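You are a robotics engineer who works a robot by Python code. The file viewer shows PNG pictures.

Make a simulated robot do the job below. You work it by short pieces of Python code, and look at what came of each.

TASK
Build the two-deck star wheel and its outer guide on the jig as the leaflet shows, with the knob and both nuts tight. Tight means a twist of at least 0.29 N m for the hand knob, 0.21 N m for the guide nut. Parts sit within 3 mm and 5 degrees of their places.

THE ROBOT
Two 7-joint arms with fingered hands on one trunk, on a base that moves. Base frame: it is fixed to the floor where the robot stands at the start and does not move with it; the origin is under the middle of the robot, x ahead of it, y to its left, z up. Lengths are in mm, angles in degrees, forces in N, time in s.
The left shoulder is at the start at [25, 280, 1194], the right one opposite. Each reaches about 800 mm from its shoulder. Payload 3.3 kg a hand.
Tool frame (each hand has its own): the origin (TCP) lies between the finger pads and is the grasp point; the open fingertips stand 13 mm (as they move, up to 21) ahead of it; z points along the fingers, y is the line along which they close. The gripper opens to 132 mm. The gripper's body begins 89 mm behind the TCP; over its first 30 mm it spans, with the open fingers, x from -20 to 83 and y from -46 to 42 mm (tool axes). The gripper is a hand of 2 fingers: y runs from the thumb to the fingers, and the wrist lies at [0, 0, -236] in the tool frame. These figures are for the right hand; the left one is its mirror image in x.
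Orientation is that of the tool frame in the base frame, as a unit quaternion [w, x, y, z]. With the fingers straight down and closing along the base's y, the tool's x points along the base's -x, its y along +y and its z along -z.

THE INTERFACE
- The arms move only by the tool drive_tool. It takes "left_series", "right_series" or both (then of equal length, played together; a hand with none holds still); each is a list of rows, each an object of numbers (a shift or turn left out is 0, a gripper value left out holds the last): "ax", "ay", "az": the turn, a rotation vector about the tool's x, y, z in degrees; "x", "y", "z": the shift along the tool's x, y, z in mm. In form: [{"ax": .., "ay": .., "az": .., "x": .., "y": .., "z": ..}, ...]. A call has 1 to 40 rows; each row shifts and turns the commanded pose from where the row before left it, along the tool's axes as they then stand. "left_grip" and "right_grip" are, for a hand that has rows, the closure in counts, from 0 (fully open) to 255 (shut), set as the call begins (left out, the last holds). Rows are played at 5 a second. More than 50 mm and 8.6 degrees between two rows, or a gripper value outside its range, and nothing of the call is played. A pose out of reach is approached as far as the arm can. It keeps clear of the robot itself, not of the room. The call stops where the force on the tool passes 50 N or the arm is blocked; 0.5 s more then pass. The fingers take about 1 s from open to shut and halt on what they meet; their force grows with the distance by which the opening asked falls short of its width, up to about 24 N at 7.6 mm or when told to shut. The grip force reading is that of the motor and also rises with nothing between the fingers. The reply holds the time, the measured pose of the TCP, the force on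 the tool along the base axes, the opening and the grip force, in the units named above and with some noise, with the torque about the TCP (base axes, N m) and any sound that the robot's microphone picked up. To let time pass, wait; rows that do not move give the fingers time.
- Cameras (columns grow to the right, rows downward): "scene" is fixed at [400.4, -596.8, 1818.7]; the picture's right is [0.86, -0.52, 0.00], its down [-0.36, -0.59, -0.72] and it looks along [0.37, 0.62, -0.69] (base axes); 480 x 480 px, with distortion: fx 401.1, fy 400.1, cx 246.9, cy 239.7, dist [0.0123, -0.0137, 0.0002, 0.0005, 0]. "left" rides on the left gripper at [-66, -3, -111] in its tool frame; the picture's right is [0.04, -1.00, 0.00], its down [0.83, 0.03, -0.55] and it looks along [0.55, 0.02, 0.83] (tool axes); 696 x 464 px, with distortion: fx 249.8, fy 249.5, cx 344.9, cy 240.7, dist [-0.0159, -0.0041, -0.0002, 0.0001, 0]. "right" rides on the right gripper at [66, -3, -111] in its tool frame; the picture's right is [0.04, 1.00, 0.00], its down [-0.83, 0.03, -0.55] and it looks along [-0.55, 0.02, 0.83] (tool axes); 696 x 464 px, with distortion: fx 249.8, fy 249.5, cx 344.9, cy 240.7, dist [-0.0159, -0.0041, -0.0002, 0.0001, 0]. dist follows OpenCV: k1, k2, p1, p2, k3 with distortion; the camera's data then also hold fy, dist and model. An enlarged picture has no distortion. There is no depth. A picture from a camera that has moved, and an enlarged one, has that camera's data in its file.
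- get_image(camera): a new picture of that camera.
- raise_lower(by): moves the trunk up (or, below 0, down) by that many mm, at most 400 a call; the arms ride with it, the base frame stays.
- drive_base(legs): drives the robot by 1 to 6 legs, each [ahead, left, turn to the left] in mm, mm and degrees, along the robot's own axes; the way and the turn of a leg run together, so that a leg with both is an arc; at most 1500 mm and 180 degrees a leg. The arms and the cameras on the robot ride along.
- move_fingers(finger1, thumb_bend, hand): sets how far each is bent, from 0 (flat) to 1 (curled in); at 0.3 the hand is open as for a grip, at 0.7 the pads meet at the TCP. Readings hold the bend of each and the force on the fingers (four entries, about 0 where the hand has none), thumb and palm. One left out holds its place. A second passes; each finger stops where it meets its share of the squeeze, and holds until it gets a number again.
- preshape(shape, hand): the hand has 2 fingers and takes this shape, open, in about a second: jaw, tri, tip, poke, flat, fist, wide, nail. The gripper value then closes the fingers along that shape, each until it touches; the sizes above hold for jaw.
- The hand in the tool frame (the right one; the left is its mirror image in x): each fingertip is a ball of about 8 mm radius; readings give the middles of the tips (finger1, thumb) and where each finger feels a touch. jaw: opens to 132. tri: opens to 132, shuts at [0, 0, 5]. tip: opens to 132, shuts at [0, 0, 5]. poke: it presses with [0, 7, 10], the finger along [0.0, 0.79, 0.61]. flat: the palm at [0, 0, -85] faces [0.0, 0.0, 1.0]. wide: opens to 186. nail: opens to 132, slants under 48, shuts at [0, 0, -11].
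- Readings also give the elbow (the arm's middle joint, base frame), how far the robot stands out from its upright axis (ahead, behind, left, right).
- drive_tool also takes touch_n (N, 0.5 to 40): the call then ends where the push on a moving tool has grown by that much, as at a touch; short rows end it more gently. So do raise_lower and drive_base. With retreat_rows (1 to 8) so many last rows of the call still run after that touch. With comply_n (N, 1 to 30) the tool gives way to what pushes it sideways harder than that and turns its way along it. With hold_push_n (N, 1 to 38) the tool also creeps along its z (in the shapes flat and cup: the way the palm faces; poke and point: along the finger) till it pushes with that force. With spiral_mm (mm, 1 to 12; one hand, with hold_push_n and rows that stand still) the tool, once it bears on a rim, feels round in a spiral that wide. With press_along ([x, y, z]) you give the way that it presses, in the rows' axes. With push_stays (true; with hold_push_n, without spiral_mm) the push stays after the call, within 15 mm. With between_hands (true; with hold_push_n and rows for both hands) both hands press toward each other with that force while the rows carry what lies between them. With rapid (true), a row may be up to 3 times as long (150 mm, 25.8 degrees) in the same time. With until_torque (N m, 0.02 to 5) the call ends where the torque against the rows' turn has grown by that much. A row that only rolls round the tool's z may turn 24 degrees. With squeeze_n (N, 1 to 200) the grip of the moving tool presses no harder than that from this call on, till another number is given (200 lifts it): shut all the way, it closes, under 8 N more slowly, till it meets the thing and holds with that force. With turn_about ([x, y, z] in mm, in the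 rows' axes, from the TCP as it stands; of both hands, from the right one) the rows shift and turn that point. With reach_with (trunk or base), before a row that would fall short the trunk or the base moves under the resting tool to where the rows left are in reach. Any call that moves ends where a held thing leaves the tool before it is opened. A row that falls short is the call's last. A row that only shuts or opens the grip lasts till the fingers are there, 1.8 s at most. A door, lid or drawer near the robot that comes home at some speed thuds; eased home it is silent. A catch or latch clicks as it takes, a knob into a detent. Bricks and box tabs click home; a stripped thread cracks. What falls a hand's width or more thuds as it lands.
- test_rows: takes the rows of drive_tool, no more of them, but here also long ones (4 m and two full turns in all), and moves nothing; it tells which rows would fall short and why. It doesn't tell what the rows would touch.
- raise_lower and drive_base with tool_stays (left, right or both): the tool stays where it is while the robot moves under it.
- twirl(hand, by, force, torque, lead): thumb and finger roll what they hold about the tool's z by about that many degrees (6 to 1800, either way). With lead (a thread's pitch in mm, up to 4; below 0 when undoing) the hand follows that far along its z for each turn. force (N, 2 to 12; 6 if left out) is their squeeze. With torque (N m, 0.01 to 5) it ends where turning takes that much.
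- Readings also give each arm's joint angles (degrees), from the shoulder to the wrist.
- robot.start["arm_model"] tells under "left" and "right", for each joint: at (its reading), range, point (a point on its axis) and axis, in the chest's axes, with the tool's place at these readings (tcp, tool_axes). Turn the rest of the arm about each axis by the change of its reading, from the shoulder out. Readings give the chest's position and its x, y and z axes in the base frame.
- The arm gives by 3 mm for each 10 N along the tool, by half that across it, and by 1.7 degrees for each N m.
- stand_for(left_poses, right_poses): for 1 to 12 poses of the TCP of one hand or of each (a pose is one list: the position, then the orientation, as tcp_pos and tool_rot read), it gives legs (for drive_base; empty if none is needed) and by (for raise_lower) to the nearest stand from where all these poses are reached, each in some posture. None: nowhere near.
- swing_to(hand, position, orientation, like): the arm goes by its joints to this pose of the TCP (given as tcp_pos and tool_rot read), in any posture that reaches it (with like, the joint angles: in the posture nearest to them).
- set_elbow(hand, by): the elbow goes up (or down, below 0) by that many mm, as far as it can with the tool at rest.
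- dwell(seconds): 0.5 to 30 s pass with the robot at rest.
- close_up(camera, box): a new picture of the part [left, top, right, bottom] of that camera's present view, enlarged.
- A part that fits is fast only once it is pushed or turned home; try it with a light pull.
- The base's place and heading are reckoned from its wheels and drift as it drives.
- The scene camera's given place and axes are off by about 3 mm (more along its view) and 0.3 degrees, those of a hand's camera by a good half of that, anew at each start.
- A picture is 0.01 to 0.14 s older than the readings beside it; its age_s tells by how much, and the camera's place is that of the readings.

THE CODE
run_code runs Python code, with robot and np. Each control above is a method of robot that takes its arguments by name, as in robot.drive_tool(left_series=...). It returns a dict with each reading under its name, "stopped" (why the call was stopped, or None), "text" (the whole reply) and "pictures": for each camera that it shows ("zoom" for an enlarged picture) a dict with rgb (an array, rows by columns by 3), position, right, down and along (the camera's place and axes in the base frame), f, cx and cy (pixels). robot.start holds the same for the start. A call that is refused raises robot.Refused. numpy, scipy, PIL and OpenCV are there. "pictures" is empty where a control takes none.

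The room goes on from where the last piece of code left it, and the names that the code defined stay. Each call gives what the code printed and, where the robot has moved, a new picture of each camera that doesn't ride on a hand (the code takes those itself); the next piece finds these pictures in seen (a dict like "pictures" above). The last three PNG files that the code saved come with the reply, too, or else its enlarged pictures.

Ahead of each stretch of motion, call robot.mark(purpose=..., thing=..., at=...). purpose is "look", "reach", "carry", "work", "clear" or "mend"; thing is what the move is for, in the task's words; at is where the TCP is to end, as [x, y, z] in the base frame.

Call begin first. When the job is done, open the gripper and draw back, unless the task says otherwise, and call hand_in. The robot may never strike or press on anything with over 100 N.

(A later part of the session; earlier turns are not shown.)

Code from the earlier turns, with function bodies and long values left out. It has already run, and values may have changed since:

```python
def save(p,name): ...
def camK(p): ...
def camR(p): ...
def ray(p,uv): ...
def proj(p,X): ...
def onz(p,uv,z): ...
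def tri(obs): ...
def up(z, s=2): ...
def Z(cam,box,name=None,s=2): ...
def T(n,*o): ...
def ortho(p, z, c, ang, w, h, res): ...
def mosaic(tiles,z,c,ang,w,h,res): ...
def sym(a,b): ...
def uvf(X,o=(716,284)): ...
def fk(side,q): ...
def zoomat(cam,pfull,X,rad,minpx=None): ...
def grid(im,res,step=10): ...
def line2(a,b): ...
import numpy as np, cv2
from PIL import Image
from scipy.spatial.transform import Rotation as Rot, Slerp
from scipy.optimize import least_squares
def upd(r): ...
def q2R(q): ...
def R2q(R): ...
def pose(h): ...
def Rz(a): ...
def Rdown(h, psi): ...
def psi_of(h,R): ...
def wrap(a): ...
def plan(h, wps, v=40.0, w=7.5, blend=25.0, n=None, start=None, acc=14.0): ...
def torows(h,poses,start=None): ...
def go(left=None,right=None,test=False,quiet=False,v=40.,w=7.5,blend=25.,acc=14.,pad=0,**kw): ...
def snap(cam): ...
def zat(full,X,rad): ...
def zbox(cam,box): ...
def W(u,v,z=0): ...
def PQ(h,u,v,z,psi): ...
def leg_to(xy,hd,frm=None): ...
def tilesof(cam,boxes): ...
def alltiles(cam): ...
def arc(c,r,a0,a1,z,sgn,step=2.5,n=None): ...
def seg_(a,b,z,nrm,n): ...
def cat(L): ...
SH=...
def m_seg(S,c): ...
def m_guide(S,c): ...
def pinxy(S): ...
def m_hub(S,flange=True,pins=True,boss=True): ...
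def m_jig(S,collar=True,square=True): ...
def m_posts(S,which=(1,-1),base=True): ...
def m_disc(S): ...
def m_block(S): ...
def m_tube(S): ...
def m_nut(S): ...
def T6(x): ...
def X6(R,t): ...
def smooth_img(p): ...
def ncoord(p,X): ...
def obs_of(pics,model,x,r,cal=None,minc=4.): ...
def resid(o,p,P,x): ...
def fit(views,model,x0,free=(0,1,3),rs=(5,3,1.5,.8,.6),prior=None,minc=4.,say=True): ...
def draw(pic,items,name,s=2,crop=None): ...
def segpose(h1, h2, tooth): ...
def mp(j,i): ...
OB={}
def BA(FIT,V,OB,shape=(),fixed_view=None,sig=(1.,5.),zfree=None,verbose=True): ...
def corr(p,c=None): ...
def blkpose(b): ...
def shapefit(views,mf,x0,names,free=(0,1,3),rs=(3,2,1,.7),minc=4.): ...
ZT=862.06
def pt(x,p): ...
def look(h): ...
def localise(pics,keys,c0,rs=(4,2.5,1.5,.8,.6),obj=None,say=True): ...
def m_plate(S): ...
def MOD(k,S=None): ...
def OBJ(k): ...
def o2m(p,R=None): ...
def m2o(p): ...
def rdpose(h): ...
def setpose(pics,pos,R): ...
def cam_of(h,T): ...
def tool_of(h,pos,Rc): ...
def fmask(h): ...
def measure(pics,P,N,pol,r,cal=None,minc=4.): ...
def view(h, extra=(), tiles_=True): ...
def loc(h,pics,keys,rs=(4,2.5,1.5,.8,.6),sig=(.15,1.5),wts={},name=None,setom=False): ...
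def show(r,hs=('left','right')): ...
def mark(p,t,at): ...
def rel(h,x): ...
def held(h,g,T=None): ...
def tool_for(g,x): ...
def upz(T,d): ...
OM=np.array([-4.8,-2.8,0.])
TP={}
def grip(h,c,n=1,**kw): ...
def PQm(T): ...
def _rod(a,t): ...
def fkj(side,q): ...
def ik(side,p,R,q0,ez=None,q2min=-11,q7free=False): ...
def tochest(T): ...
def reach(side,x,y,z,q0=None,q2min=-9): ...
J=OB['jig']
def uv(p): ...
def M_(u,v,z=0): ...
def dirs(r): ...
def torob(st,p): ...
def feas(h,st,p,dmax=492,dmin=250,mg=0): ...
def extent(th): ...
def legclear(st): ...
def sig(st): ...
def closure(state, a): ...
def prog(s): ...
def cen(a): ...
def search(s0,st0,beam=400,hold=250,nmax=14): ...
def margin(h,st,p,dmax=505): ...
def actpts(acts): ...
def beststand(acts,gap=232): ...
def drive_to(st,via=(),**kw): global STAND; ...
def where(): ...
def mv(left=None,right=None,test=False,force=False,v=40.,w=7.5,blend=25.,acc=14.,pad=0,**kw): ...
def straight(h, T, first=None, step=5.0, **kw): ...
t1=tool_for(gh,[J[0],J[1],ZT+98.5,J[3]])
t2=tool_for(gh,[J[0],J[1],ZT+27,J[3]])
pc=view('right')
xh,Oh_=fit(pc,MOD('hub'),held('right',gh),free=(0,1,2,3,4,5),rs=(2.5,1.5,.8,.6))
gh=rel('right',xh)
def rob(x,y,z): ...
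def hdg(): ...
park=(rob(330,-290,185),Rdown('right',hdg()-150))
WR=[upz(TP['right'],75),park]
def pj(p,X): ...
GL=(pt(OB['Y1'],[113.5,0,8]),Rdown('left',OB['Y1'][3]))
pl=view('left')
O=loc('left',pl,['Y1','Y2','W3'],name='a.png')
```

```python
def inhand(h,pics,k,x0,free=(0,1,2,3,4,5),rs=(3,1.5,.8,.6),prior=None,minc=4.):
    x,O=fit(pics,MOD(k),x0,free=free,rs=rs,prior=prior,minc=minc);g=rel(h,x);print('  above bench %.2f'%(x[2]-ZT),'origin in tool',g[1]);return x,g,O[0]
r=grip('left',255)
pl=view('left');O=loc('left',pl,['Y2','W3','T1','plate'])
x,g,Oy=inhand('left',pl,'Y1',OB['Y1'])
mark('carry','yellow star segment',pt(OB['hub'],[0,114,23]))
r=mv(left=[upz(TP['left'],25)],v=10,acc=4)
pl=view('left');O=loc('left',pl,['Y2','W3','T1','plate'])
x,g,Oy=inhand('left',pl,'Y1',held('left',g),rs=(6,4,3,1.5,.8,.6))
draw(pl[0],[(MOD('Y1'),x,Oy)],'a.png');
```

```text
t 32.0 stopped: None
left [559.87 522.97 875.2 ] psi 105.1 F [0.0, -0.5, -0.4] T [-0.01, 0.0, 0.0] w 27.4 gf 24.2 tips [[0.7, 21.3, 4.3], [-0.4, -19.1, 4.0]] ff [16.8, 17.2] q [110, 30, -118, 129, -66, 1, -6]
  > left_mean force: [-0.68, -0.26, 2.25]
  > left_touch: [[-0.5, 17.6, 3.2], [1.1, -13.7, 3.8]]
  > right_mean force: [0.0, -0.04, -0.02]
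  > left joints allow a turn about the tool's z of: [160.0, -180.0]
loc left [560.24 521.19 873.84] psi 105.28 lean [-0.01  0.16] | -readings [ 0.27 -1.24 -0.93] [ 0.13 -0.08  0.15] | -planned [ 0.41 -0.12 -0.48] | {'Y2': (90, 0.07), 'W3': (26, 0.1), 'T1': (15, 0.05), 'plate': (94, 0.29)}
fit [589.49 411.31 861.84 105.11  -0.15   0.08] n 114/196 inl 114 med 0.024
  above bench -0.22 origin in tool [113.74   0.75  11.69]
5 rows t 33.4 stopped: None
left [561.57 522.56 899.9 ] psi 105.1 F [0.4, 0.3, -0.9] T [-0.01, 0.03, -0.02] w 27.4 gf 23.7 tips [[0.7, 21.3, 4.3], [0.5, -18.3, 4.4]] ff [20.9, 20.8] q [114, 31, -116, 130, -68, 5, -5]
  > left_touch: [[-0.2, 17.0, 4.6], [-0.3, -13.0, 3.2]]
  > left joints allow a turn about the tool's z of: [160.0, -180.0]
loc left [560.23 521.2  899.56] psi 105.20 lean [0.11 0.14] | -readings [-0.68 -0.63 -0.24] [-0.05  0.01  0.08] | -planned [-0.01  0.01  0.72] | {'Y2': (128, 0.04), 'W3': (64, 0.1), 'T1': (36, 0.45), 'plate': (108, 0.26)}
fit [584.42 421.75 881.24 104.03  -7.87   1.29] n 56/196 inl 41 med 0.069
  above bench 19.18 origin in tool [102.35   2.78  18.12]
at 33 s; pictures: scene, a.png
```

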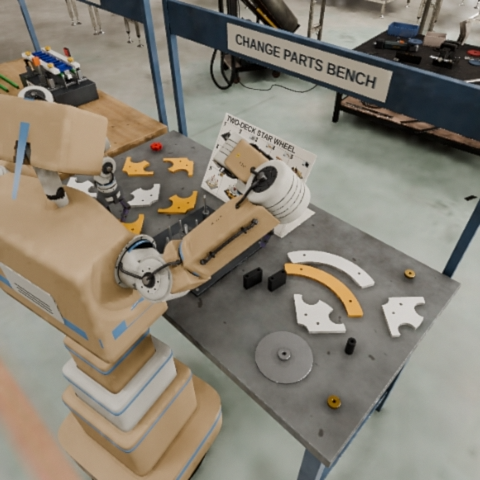

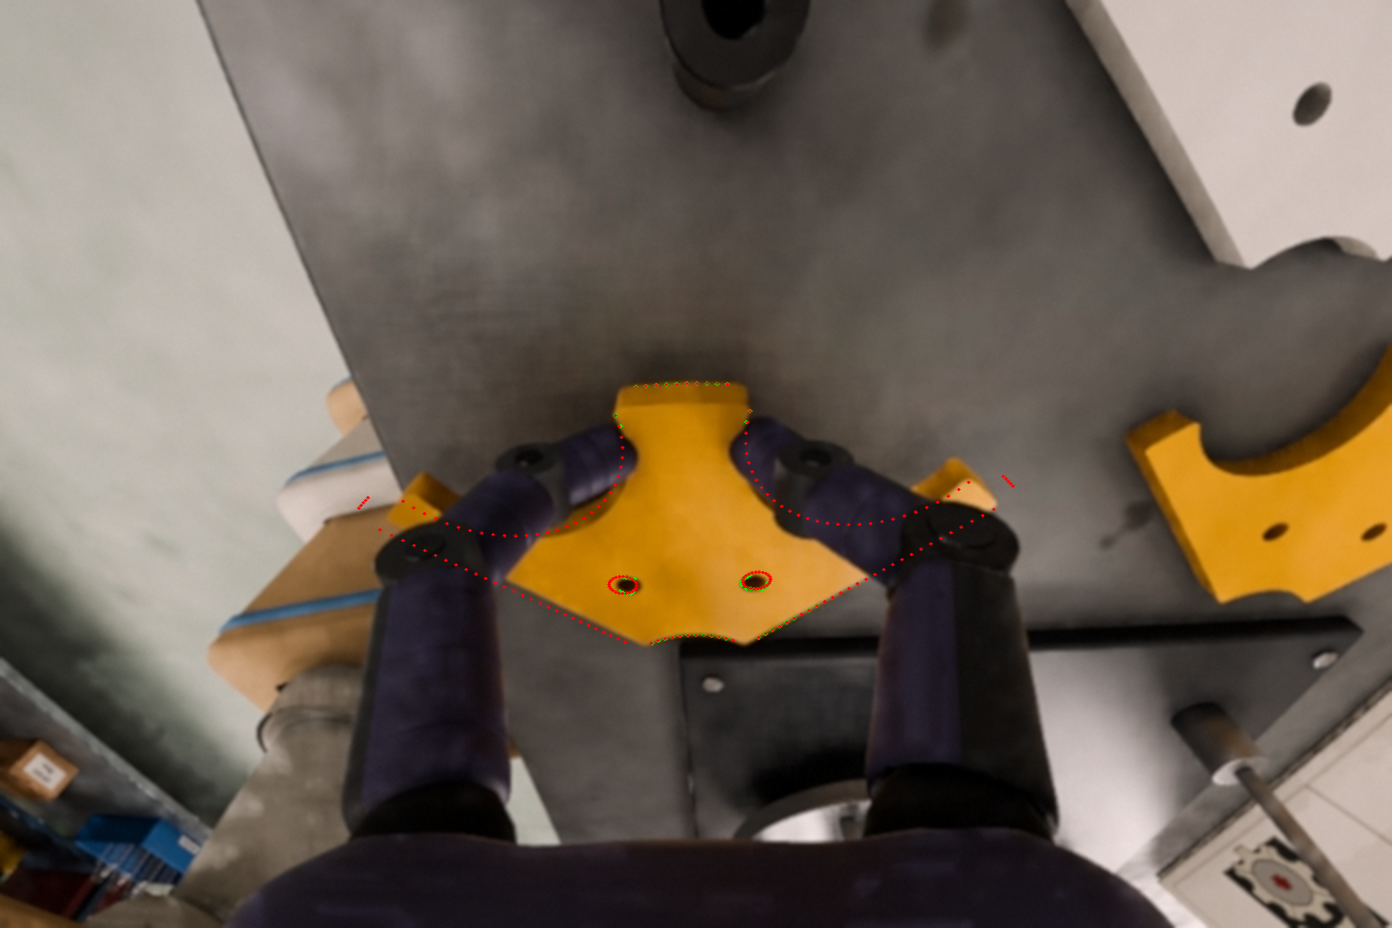

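```python
def droopfit(h,pics,k,g,angs=range(-2,20,2),axis=(0,1,0),rs=(1.5,1,.6)):
    best=None;M=MOD(k)
    for a in angs:
        Rr=Rot.from_rotvec(np.radians(a)*np.array(axis,float)).as_matrix();c=np.array([0,0,4.])
        g2=(Rr@g[0],Rr@(g[1]-c)+c);x0=held(h,g2)
        x,O=fit(pics,M,x0,free=range(6),rs=rs,say=False);e=np.abs(resid(O[0],corr(pics[0]),M[0],x));n=(e<.15).sum()
        if best is None or n>best[0]:best=(n,x,O[0],a)
    n,x,O,a=best;g=rel(h,x);print('fit',x,'inl',n,'start',a,'above bench %.2f'%(x[2]-ZT),'origin in tool',g[1]);return x,g,O
g0=(TP['left'][1].T@T6(OB['Y1'])[0],np.array([113.74,.75,11.7]))
x,g,Oy=droopfit('left',pl,'Y1',g0,angs=range(-16,17,2))
draw(pl[0],[(MOD('Y1'),x,Oy)],'a.png');print([ (pt(x,p)[2]-ZT).round(1) for p in([20,20,0],[20,-20,0],[114,0,0],[91,91,0],[91,-91,0])])
```

```text
fit [587.91 412.97 873.9  104.62  -7.1   -0.21] inl 111 start -8 above bench 11.84 origin in tool [111.75   1.73  25.45]
[np.float64(14.2), np.float64(14.4), np.float64(25.9), np.float64(22.8), np.float64(23.4)]
at 33 s; pictures: a.png
```

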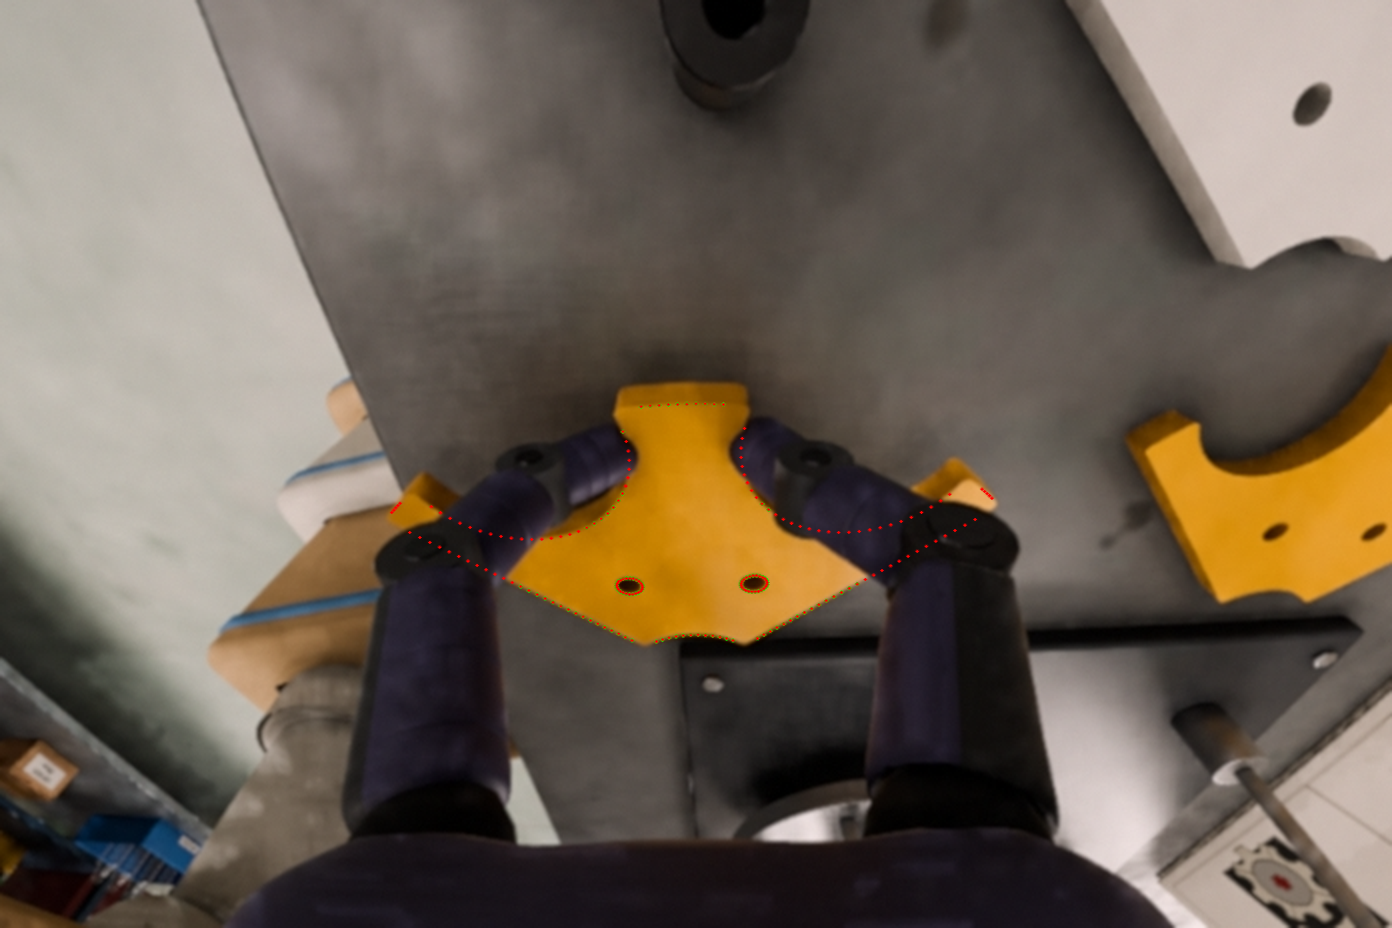

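```python
r=upd(robot.dwell(seconds=1.5));show(r,('left',))
pl=view('left');O=loc('left',pl,['Y2','W3','T1','plate'])
x,g,Oy=droopfit('left',pl,'Y1',g,angs=range(-6,3,2))
draw(pl[0],[(MOD('Y1'),x,Oy)],'a.png',s=1);
```

```text
t 34.9 stopped: None
left [561.37 522.66 899.7 ] psi 105.1 F [-0.1, 0.0, -1.6] T [0.04, 0.07, 0.0] w 27.4 gf 23.7 tips [[0.7, 21.3, 4.3], [0.5, -18.3, 4.4]] ff [20.9, 20.9] q [114, 31, -116, 130, -68, 5, -5]
  > left_mean force: [-0.02, 0.27, -0.75]
  > left_touch: [[0.4, 17.3, 4.0], [-0.3, -12.8, 3.7]]
  > right_mean force: [0.14, -0.3, -0.03]
loc left [559.99 521.28 899.36] psi 105.21 lean [0.04 0.18] | -readings [-0.72 -0.64 -0.25] [-0.01  0.02  0.1 ] | -planned [-0.24  0.08 -0.21] | {'Y2': (128, 0.04), 'W3': (64, 0.12), 'T1': (36, 0.31), 'plate': (108, 0.25)}
fit [587.67 413.   873.9  104.62  -7.    -0.16] inl 111 start 0 above bench 11.84 origin in tool [111.81   1.73  25.14]
at 35 s; pictures: scene, a.png
```

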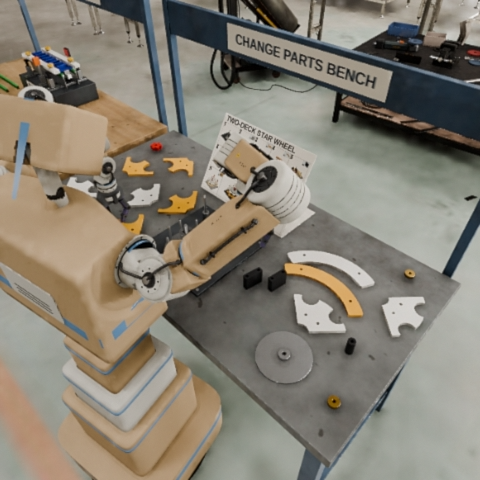

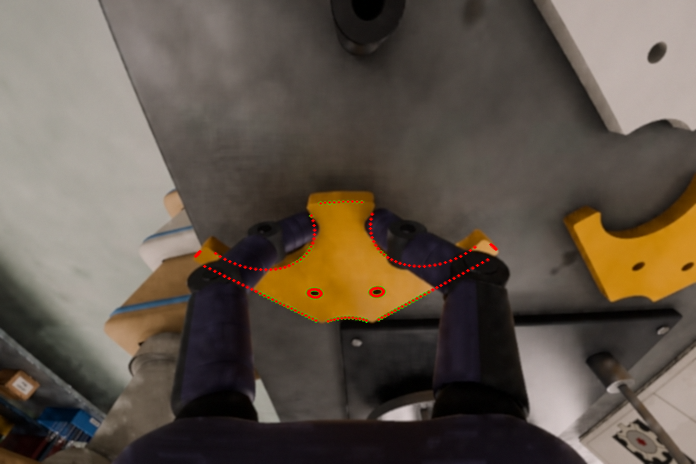

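```python
H=OB['hub']
def slot(a,z): return np.array([OB['hub'][0],OB['hub'][1],ZT+z,OB['hub'][3]+a,0,0])
tg=tool_for(g,slot(90,116))
d=TP['left'][0]-tg[0];d[2]=0
WP=[(tg[0]+d*.62+[0,0,6],tg[1]),tg]
r=mv(left=WP,v=28,acc=7,blend=30)
pl=view('left');O=loc('left',pl,['hub','plate','posts','Y2'])
x,g,Oy=droopfit('left',pl,'Y1',g,angs=range(-4,5,2));print(slot(90,116))
draw(pl[0],[(MOD('Y1'),x,Oy)]+[(MOD(k),OBJ(k),O[k]) for k in O],'a.png');
```

```text
13 rows t 38.7 stopped: stopped in row 13 (left hand): the force on the tool passed its limit at 53 N (the readings are from after the stop); the commanded pose is now the measured one
left [679.27 420.9  994.6 ] psi 104.1 F [-3.6, 5.5, 1.4] T [0.02, 0.11, -0.31] w 29.1 gf 23.9 tips [[-0.4, 24.1, 5.2], [0.1, -17.3, 3.6]] ff [23.6, 20.7] q [121, 8, -107, 98, -69, 30, -10]
  > left_touch: [[2.3, 19.8, 5.1], [-0.4, -12.6, 3.7]]
  > left joints allow a turn about the tool's z of: [180.0, -180.0]
  > stops so far: 1, the hardest at 53 N
  > stopped in row 13 (left hand): the force on the tool passed its limit at 53 N (the readings are from after the stop); the commanded pose is now the measured one
loc left [678.19 418.64 994.57] psi 104.33 lean [-0.07 -5.04] | -readings [-1.31 -1.59 -0.43] [ 0.07 -0.04  0.07] | -planned [-1.08 -2.25 -0.03] | {'hub': (153, 0.33), 'plate': (165, 0.2), 'posts': (43, 0.21), 'Y2': (119, 0.06)}
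fit [ 680.26  340.21 1001.7    91.17  -13.62    4.1 ] inl 22 start -4 above bench 139.64 origin in tool [76.83 17.42 -0.2 ]
[717.61 286.56 978.06 105.05   0.     0.  ]
at 39 s; hardest force stop 53 N; pictures: scene, a.png
```

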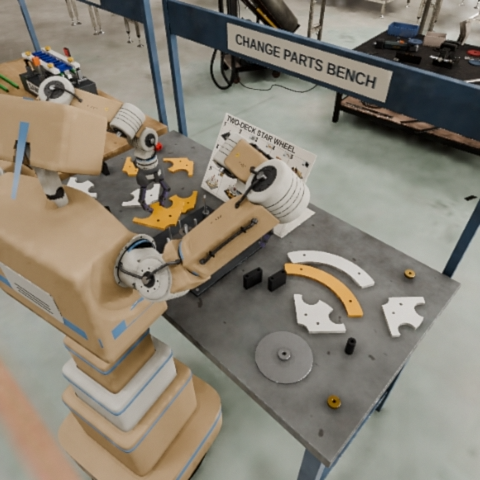

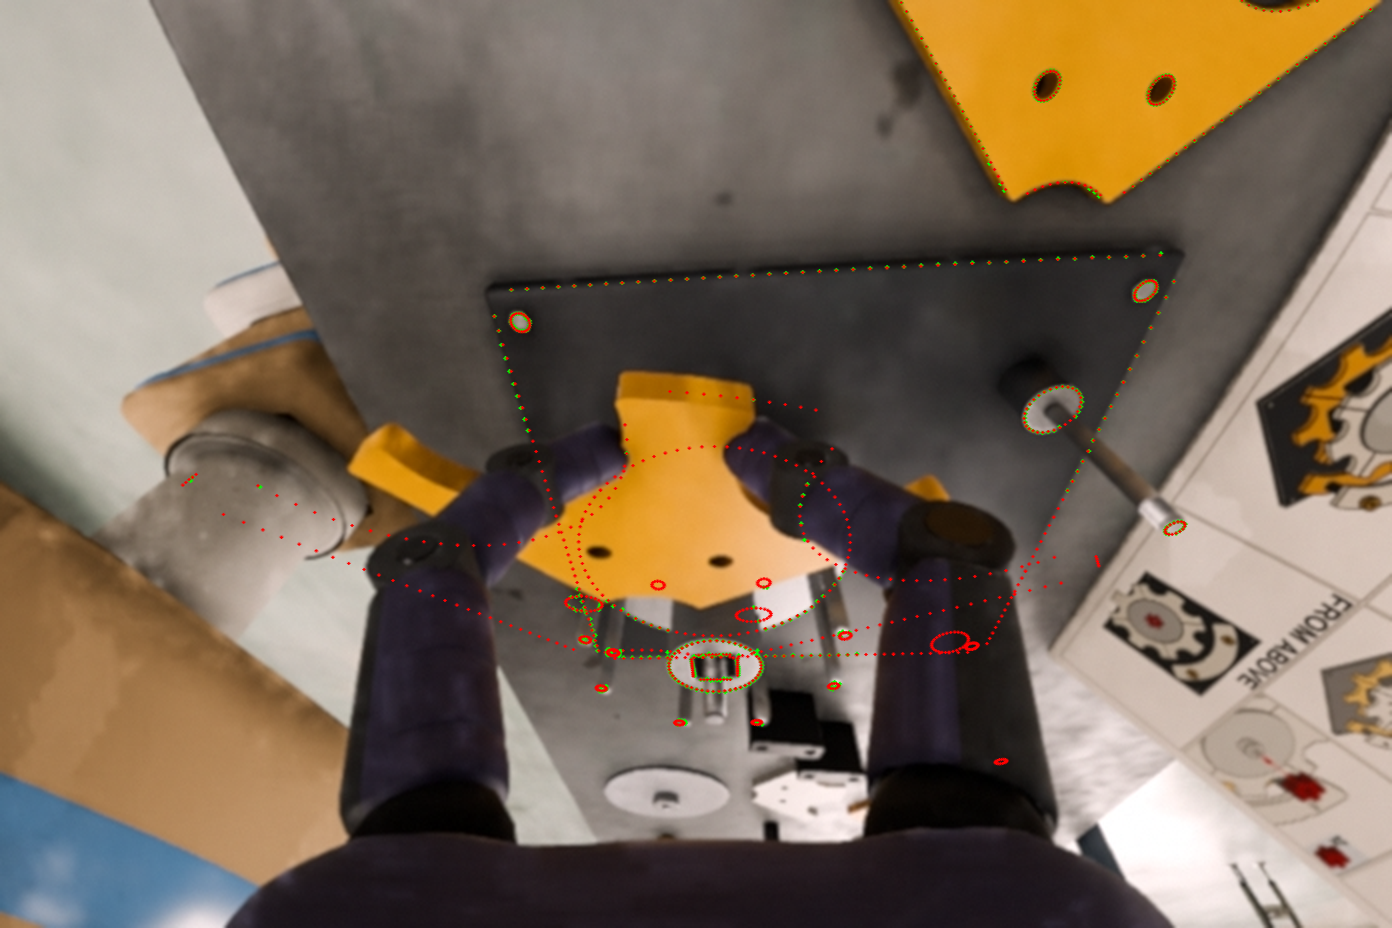

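```python
def pnp(pic,pts3,uv,x0):
    p=up(corr(pic))
    s=least_squares(lambda x:(pj(p,np.array([pt(x,q) for q in pts3]))-np.array(uv)).ravel(),x0);print('pnp',s.x,np.abs(s.fun).max());return s.x
x0=held('left',g)
xx=pnp(pl[0],[(58.26,21.2,10),(58.26,-21.2,10),(128.5,16.5,10),(128.5,-16.5,10),(92,91,10)],[(599,552),(721,561),(616,393),(754,407),(349,466)],x0)
x,O1=fit(pl,MOD('Y1'),xx,free=range(6),rs=(3,2,1,.6));g2=rel('left',x);print(x[2]-ZT,g2[1],np.degrees(Rot.from_matrix(g2[0]@g0[0].T).as_rotvec()))
Rh,th=T6(H)
for p in([20,20,0],[20,-20,0],[28,0,0],[58,21,0],[58,-21,0],[114,0,0],[91,91,0],[91,-91,0]):print(p,Rh.T@(pt(x,p)-th)+[0,0,30])
z=zat(pl[0],pt(x,[60,0,0]),75);setpose([z],pl[0]['position'],camR(pl[0]));draw(z,[(MOD('Y1'),x,O1[0]),(MOD('hub'),H)],'a.png')
Image.fromarray(up(zbox('scene',[125,165,215,255]))['rgb']).save('b.png')
```

```text
pnp [682.58 312.31 962.97  93.93 -10.4    2.06] 0.9188252023247969
fit [682.15 311.61 961.24  93.48 -11.68   2.68] n 103/196 inl 102 med 0.027
99.17967799348355 [101.46  21.69  42.62] [ -0.57 -16.97  10.4 ]
[20, 20, 0] [-43.41  56.41 104.15]
[20, -20, 0] [ -4.19  48.77 102.31]
[28, 0, 0] [-22.23  60.27 104.85]
[58, 21, 0] [-36.93  93.06 111.88]
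[58, -21, 0] [  4.25  85.04 109.96]
[114, 0, 0] [ -5.34 142.78 122.26]
[91, 91, 0] [-99.08 138.1  121.77]
[91, -91, 0] [ 79.37 103.32 113.43]
at 39 s; pictures: a.png, b.png
```

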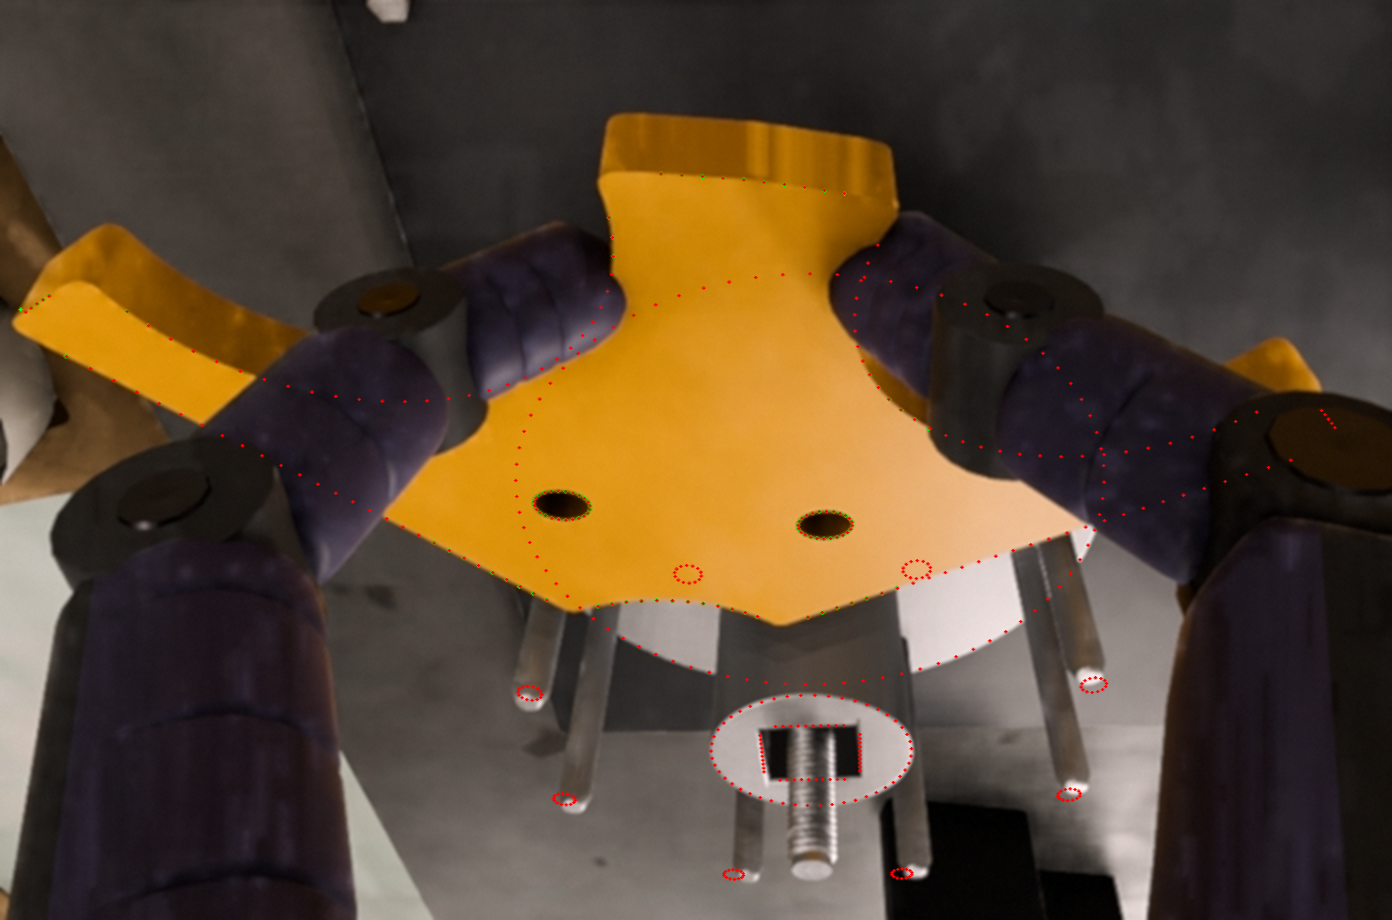

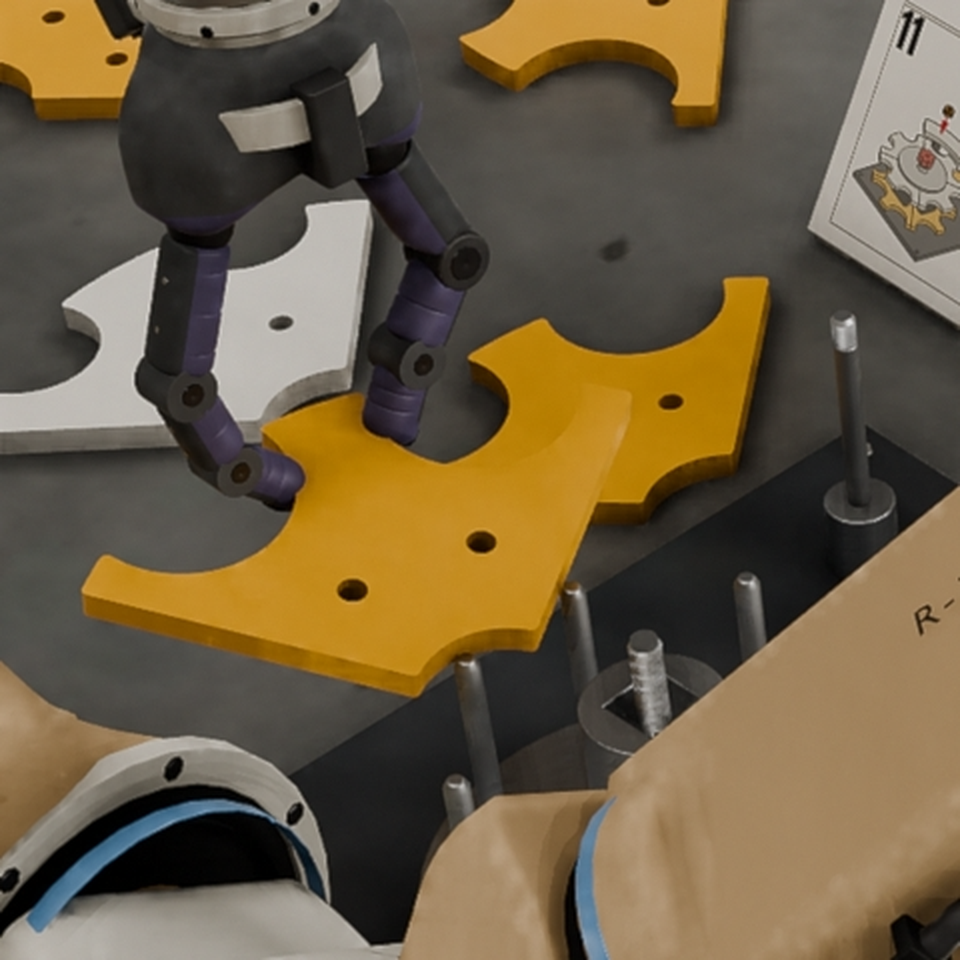

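```python
xt=x.copy();xt[4]=0;xt[5]=0
nk=pt(x,[114,0,7]);xt[:3]=nk+Rz(H[3])@np.array([0,7,14.])-Rz(xt[3])@np.array([114,0,7.])
T_=tool_for(g2,xt);print(T_[0],T_[1][:2,2]*57.3,psi_of('left',T_[1]))
mark('mend','yellow star segment',T_[0])
r=mv(left=[(TP['left'][0]+Rz(H[3])@np.array([-1,5,3.]),TP['left'][1]),T_],v=8,w=2.2,acc=2.5,blend=4)
pl=view('left');O=loc('left',pl,['plate','posts','Y2'])
def yawfit(h,pics,k,g,pit,yaws):
    best=None;M=MOD(k)
    for a in pit:
      for b in yaws:
        Rr=Rot.from_rotvec(np.radians([0,a,b])).as_matrix();c=np.array([0,0,4.])
        x,O=fit(pics,M,held(h,(Rr@g[0],Rr@(g[1]-c)+c)),free=range(6),rs=(2.5,1.5,.7),say=False);e=np.abs(resid(O[0],corr(pics[0]),M[0],x));n=(e<.15).sum()
        if best is None or n>best[0]:best=(n,x,O[0],(a,b))
        if n>95:break
      if best[0]>95:break
    n,x,O,a=best;g=rel(h,x);print('fit',x,'inl',n,'start',a,'above bench %.2f'%(x[2]-ZT),'origin in tool',g[1]);return x,g,O
x,g,Oy=yawfit('left',pl,'Y1',g2,[0,-3,3,-6,-9,-12],[0,-3,-6,-9])
print(np.degrees(Rot.from_matrix(g[0]@g0[0].T).as_rotvec()))
xh,_=fit(pl,MOD('hubtop'),H,rs=(3,2,1,.6))
draw(pl[0],[(MOD('Y1'),x,Oy),(MOD('hubtop'),xh)],'a.png');
```

```text
[ 676.14  426.14 1009.24] [  3.19 -16.32] 103.97068302560749
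10 rows t 41.7 stopped: None
left [ 676.2   429.11 1008.9 ] psi 104.7 F [0.2, 0.0, -1.1] T [0.04, -0.01, 0.0] w 28.5 gf 24.4 tips [[-0.4, 24.1, 5.2], [0.1, -17.3, 3.6]] ff [20.4, 21.6] q [119, 21, -103, 104, -63, 29, -12]
  > left_touch: [[0.7, 18.9, 4.6], [-0.1, -11.9, 2.9]]
  > left joints allow a turn about the tool's z of: [170.0, -190.0]
  > stops so far: 1, the hardest at 53 N
loc left [ 675.25  426.47 1009.21] psi 104.72 lean [  3.42 -16.15] | -readings [-1.06 -2.05 -0.37] [ 0.02 -0.08  0.13] | -planned [-0.89  0.33 -0.03] | {'plate': (134, 0.13), 'posts': (46, 0.21), 'Y2': (98, 0.05)}
fit [688.29 316.37 988.    97.69  -5.12   0.27] inl 67 start (-6, -3) above bench 125.94 origin in tool [99.05 14.65 52.13]
[ -0.07 -21.98   6.95]
fit [718.13 285.75 892.06  18.2    0.     0.  ] n 137/200 inl 89 med 0.156
at 42 s; pictures: scene, a.png
```

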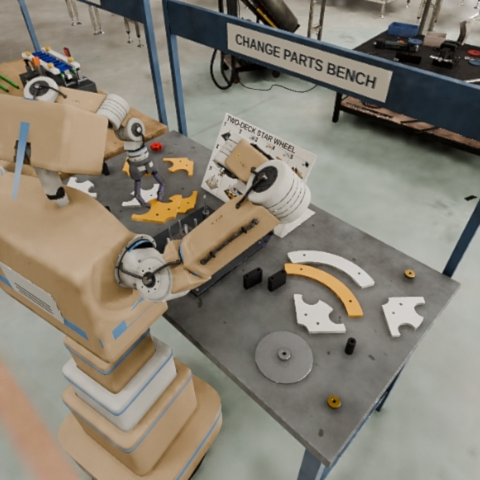

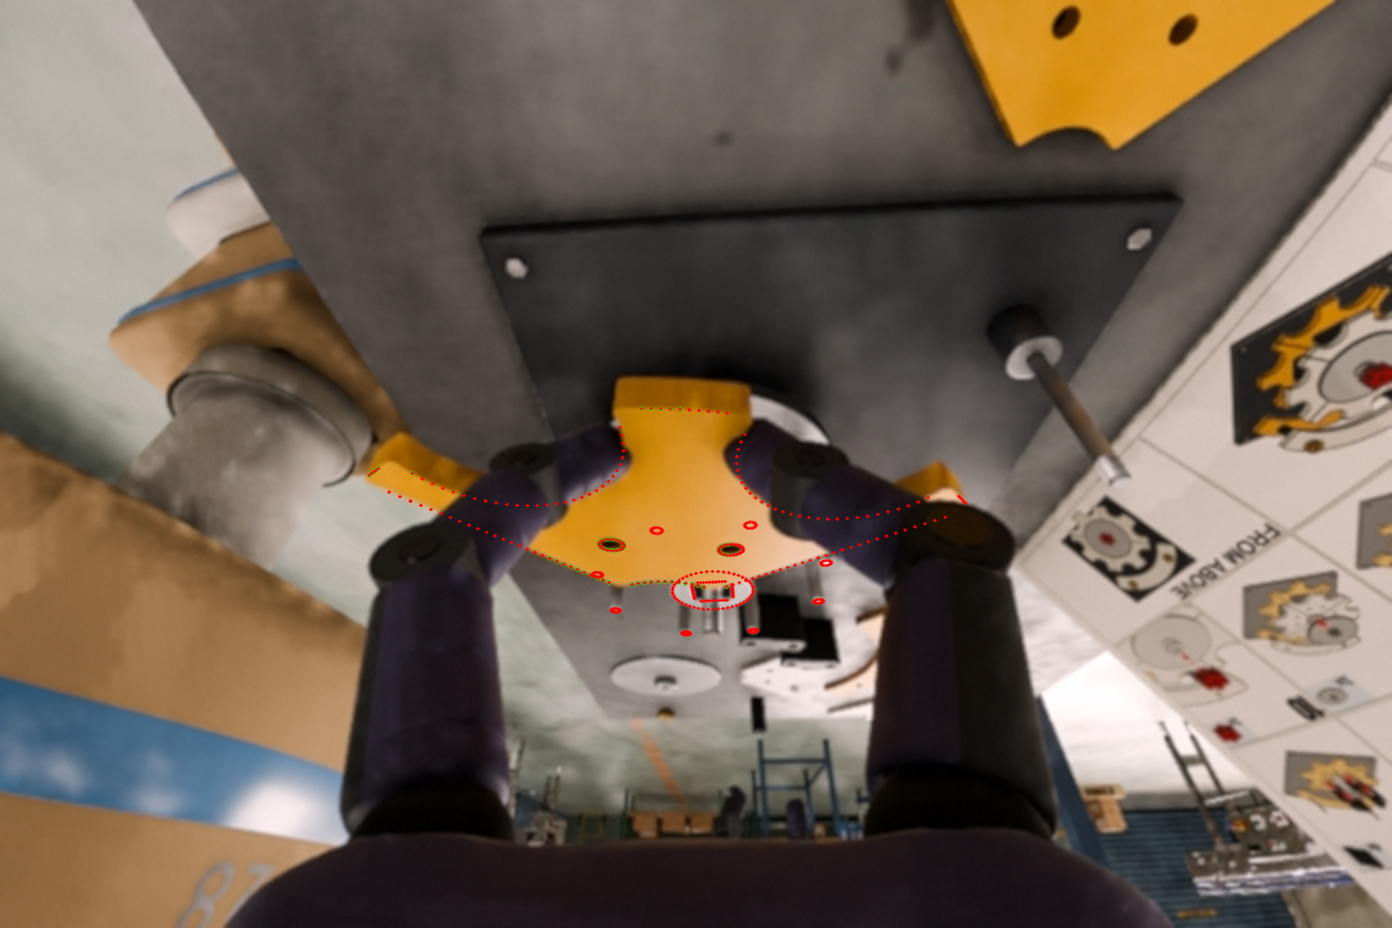

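```python
OB['hub']=np.array([xh[0],xh[1],ZT+30,xh[3],0,0]);H=OB['hub']
def holeT(g,x,a,z,pitch=None,roll=0,off=(0,0)):
    # tool pose that puts the middle of the holes' lower rims at height z over the pins of slot a
    xt=np.array([0,0,0,OB['hub'][3]+a,x[4] if pitch is None else pitch,roll]);c=pt(slot(a,z),[SH['hx']+off[0],off[1],0])
    xt[:3]=c-T6(xt)[0]@np.array([SH['hx'],0,0]);return tool_for(g,xt)
def holeerr(x,a):
    R,t=T6(slot(a,0));e=[R.T@(pt(x,[SH['hx'],s*SH['hy'],0])-t)-[SH['hx'],s*SH['hy'],0] for s in(1,-1)]
    print('holes (radial, across, height):',e[0],e[1],'pitch %.1f roll %.1f'%(x[4],x[5]));return np.array(e)
T_=holeT(g,x,90,126)
mark('carry','yellow star segment',T_[0]-[0,0,86])
r=mv(left=[(T_[0]+[0,0,4],T_[1]),T_],v=9,w=2.5,acc=2.5,blend=6)
pl=view('left');O=loc('left',pl,['plate','posts','Y2'])
x,g,Oy=yawfit('left',pl,'Y1',g,[0,-2,2,-4,-6,-9],[0,-3])
xh,_=fit(pl,MOD('hubtop'),H,rs=(2,1,.6));holeerr(x,90)
z=zat(pl[0],pt(x,[50,0,0]),75);setpose([z],pl[0]['position'],camR(pl[0]));draw(z,[(MOD('Y1'),x,Oy),(MOD('hubtop'),xh)],'a.png');
```

```text
9 rows t 43.8 stopped: None
left [ 685.87  393.97 1004.4 ] psi 114.5 F [-0.3, 0.0, -0.8] T [0.02, 0.05, -0.01] w 28.2 gf 23.7 tips [[-0.4, 24.1, 5.2], [0.1, -17.3, 3.6]] ff [20.5, 21.6] q [117, 17, -100, 106, -63, 23, 4]
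  > left_touch: [[1.2, 18.1, 5.7], [-0.6, -12.4, 2.4]]
  > left joints allow a turn about the tool's z of: [190.0, -170.0]
  > stops so far: 1, the hardest at 53 N
loc left [ 684.96  392.65 1004.47] psi 114.72 lean [  6.47 -15.21] | -readings [-1.22 -1.23  0.2 ] [-0.03 -0.01  0.08] | -planned [-0.14  0.82  0.38] | {'plate': (141, 0.15), 'posts': (46, 0.2), 'Y2': (88, 0.07)}
fit [717.3  286.81 981.79 107.86  -5.86   0.07] inl 59 start (0, -3) above bench 119.73 origin in tool [98.46 14.44 53.46]
fit [718.07 285.85 892.06  18.19   0.     0.  ] n 75/200 inl 45 med 0.190
holes (radial, across, height): [  1.08   0.11 125.7 ] [  0.84   0.11 125.65] pitch -5.9 roll 0.1
at 44 s; pictures: scene, a.png
```

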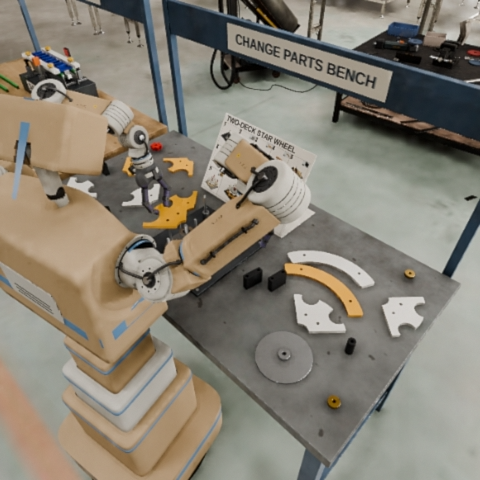

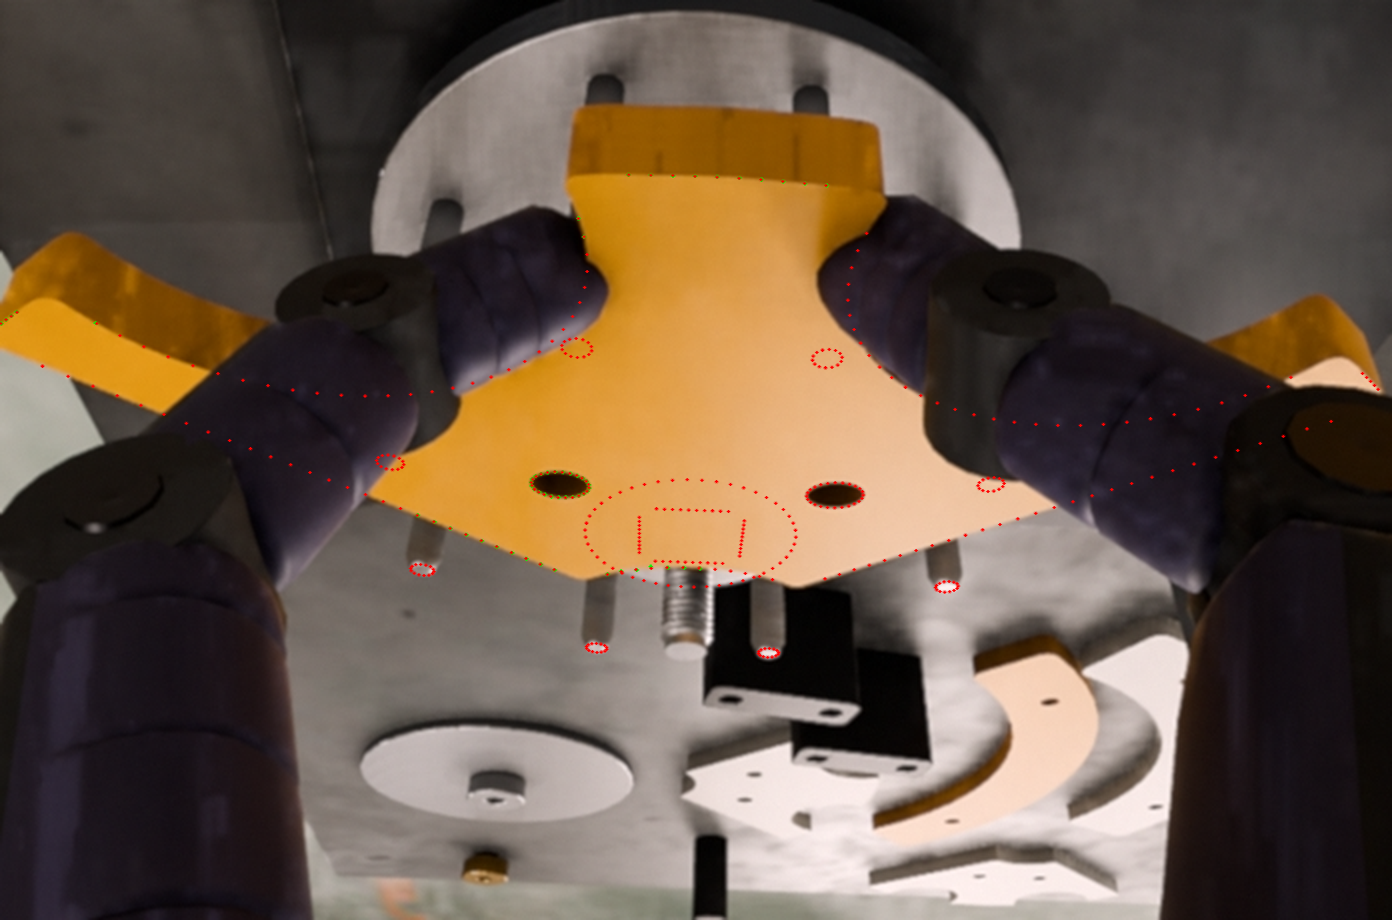

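```python
src=open('lib2.py').read()
a=src.index('def measure(');b=src.index('def obs_of')
m=src[a:b].replace('def measure(','def _measure0(')
m=m.replace("    k1=ok&(pol==1)","    gc=np.linalg.norm(np.gradient(gaussian_filter1d(prof,.8,axis=1,mode='nearest'),axis=1),axis=2)/1.5/(2*rr/(K-1)*px)[:,None]\n    if r<=1.01:pol=np.where(pol==1,3,pol)\n    k1=ok&(pol==1)")
m=m.replace("e=np.abs(g[j]) if pol[j]==0 else","e=gc[j] if pol[j]==3 else np.abs(g[j]) if pol[j]==0 else")
m=m.replace("q*=np.exp(-.5*(np.linalg.norm(prof[j,max(i-d,0)]-top)/30)**2)","q*=np.exp(-.5*(max(top[0]-prof[j,max(i-d,0),0],0)/22)**2)")
m=m.replace("np.linalg.norm(prof[j,max(i-d,0)]-top)>70","top[0]-prof[j,max(i-d,0),0]>55")
exec(m);open('lib5.py','w').write(m)
pl.append(z);z['caps']=pl[0]['caps']
x,g,Oy=inhand('left',pl,'Y1',x,rs=(1.5,1,.6,.5));holeerr(x,90)
def levelT(h,g,x,a,z,off=(0,0)):
    # keep the hand's lean; put the grip point where it lies when the part is level on slot a at height z
    R,t=T6(x);gp=R.T@(TP[h][0]+TP[h][1]@np.array([0,0,4.])-t);Q=Rz(wrap(OB['hub'][3]+a-x[3]))@TP[h][1]
    return pt(slot(a,z),gp+[off[0],off[1],0])-Q@np.array([0,0,4.]),Q
T_=levelT('left',g,x,90,100);print(T_[0]-TP['left'][0])
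r=straight('left',T_,first=upz(T_,27),step=3.5,touch_n=3)
pl=view('left');O=loc('left',pl,['plate','posts','Y2'])
x,g,Oy=yawfit('left',pl,'Y1',g,[0,2,4,6,9,12,-2],[0]);holeerr(x,90)
z=zat(pl[0],pt(x,[50,0,0]),75);setpose([z],pl[0]['position'],camR(pl[0]));draw(z,[(MOD('Y1'),x,Oy),(MOD('hubtop'),xh)],'a.png');
```

```text
fit [717.31 286.97 981.83 107.89  -5.9    0.06] n 103/196 inl 102 med 0.023
  above bench 119.77 origin in tool [98.33 14.36 53.38]
holes (radial, across, height): [  1.23   0.08 125.79] [  1.     0.08 125.74] pitch -5.9 roll 0.1
[ -0.19  -0.12 -31.12]
t 46.1 stopped: None
left [684.37 396.08 972.8 ] psi 115.0 F [0.0, 0.9, -0.9] T [0.03, 0.02, 0.01] w 28.2 gf 23.7 tips [[0.2, 23.3, 5.5], [0.1, -17.3, 3.6]] ff [20.5, 21.7] q [113, 17, -101, 107, -62, 18, 4]
  > left_touch: [[0.6, 19.1, 4.9], [-0.1, -11.8, 3.3]]
  > left joints allow a turn about the tool's z of: [190.0, -170.0]
  > stops so far: 1, the hardest at 53 N
loc left [684.68 392.46 972.73] psi 115.11 lean [  6.92 -15.26] | -readings [-0.41 -3.09 -1.06] [-0.04 -0.18  0.13] | -planned [ 0.31 -3.62 -0.07] | {'plate': (181, 0.22), 'posts': (56, 0.4), 'Y2': (92, 0.1)}
fit [718.29 286.8  951.25 108.47  -5.25  -0.27] inl 93 start (0, 0) above bench 89.19 origin in tool [98.86 14.22 52.73]
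holes (radial, across, height): [ 0.61 -0.21 94.43] [ 0.79 -0.21 94.62] pitch -5.2 roll -0.3
at 46 s; pictures: scene, a.png
```

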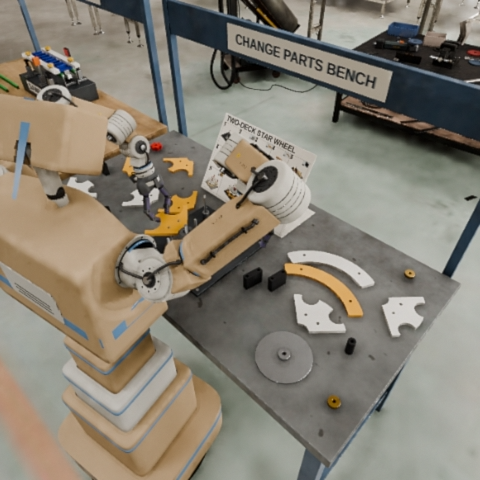

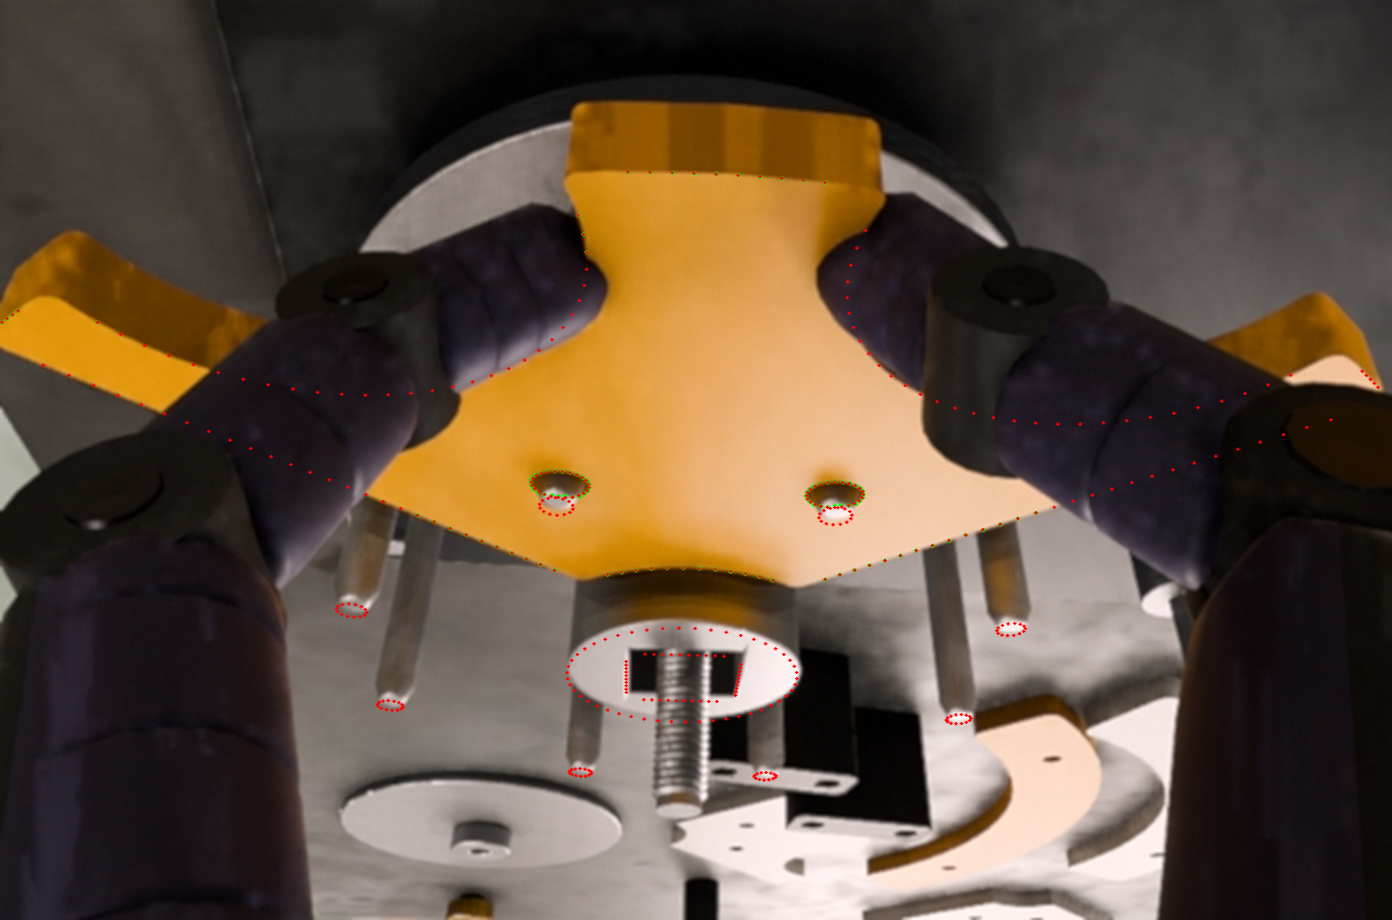

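```python
T_=upz(TP['left'],-60.5)
r=straight('left',T_,step=5,touch_n=3)
pl=view('left');O=loc('left',pl,['plate','posts','Y2'])
x,g,Oy=yawfit('left',pl,'Y1',g,[0,2,4,6,9,12,-2],[0]);holeerr(x,90)
z=zat(pl[0],pt(x,[50,0,0]),75);setpose([z],pl[0]['position'],camR(pl[0]));draw(z,[(MOD('Y1'),x,Oy),(MOD('hubtop'),xh)],'a.png');
```

```text
t 49.1 stopped: None
left [683.67 394.98 912.7 ] psi 115.0 F [-0.2, 1.4, 0.0] T [-0.01, 0.0, 0.02] w 28.1 gf 24.0 tips [[-0.4, 22.7, 3.7], [0.1, -17.3, 3.6]] ff [21.0, 22.3] q [106, 16, -106, 107, -57, 10, 2]
  > left_touch: [[1.3, 18.4, 5.3], [0.5, -11.8, 3.1]]
  > left joints allow a turn about the tool's z of: [190.0, -170.0]
  > stops so far: 1, the hardest at 53 N
loc left [684.   392.22 912.74] psi 115.19 lean [  6.64 -15.32] | -readings [-0.26 -1.87 -0.42] [0.06 0.09 0.08] | -planned [ 0.33 -2.76  0.04] | {'plate': (164, 0.18), 'posts': (40, 0.34), 'Y2': (57, 0.05)}
fit [719.07 285.44 901.88 108.99   0.23  -0.09] inl 75 start (6, 0) above bench 39.82 origin in tool [103.55  13.33  43.  ]
holes (radial, across, height): [-0.89  0.   39.56] [-0.3   0.01 39.62] pitch 0.2 roll -0.1
at 49 s; pictures: scene, a.png
```

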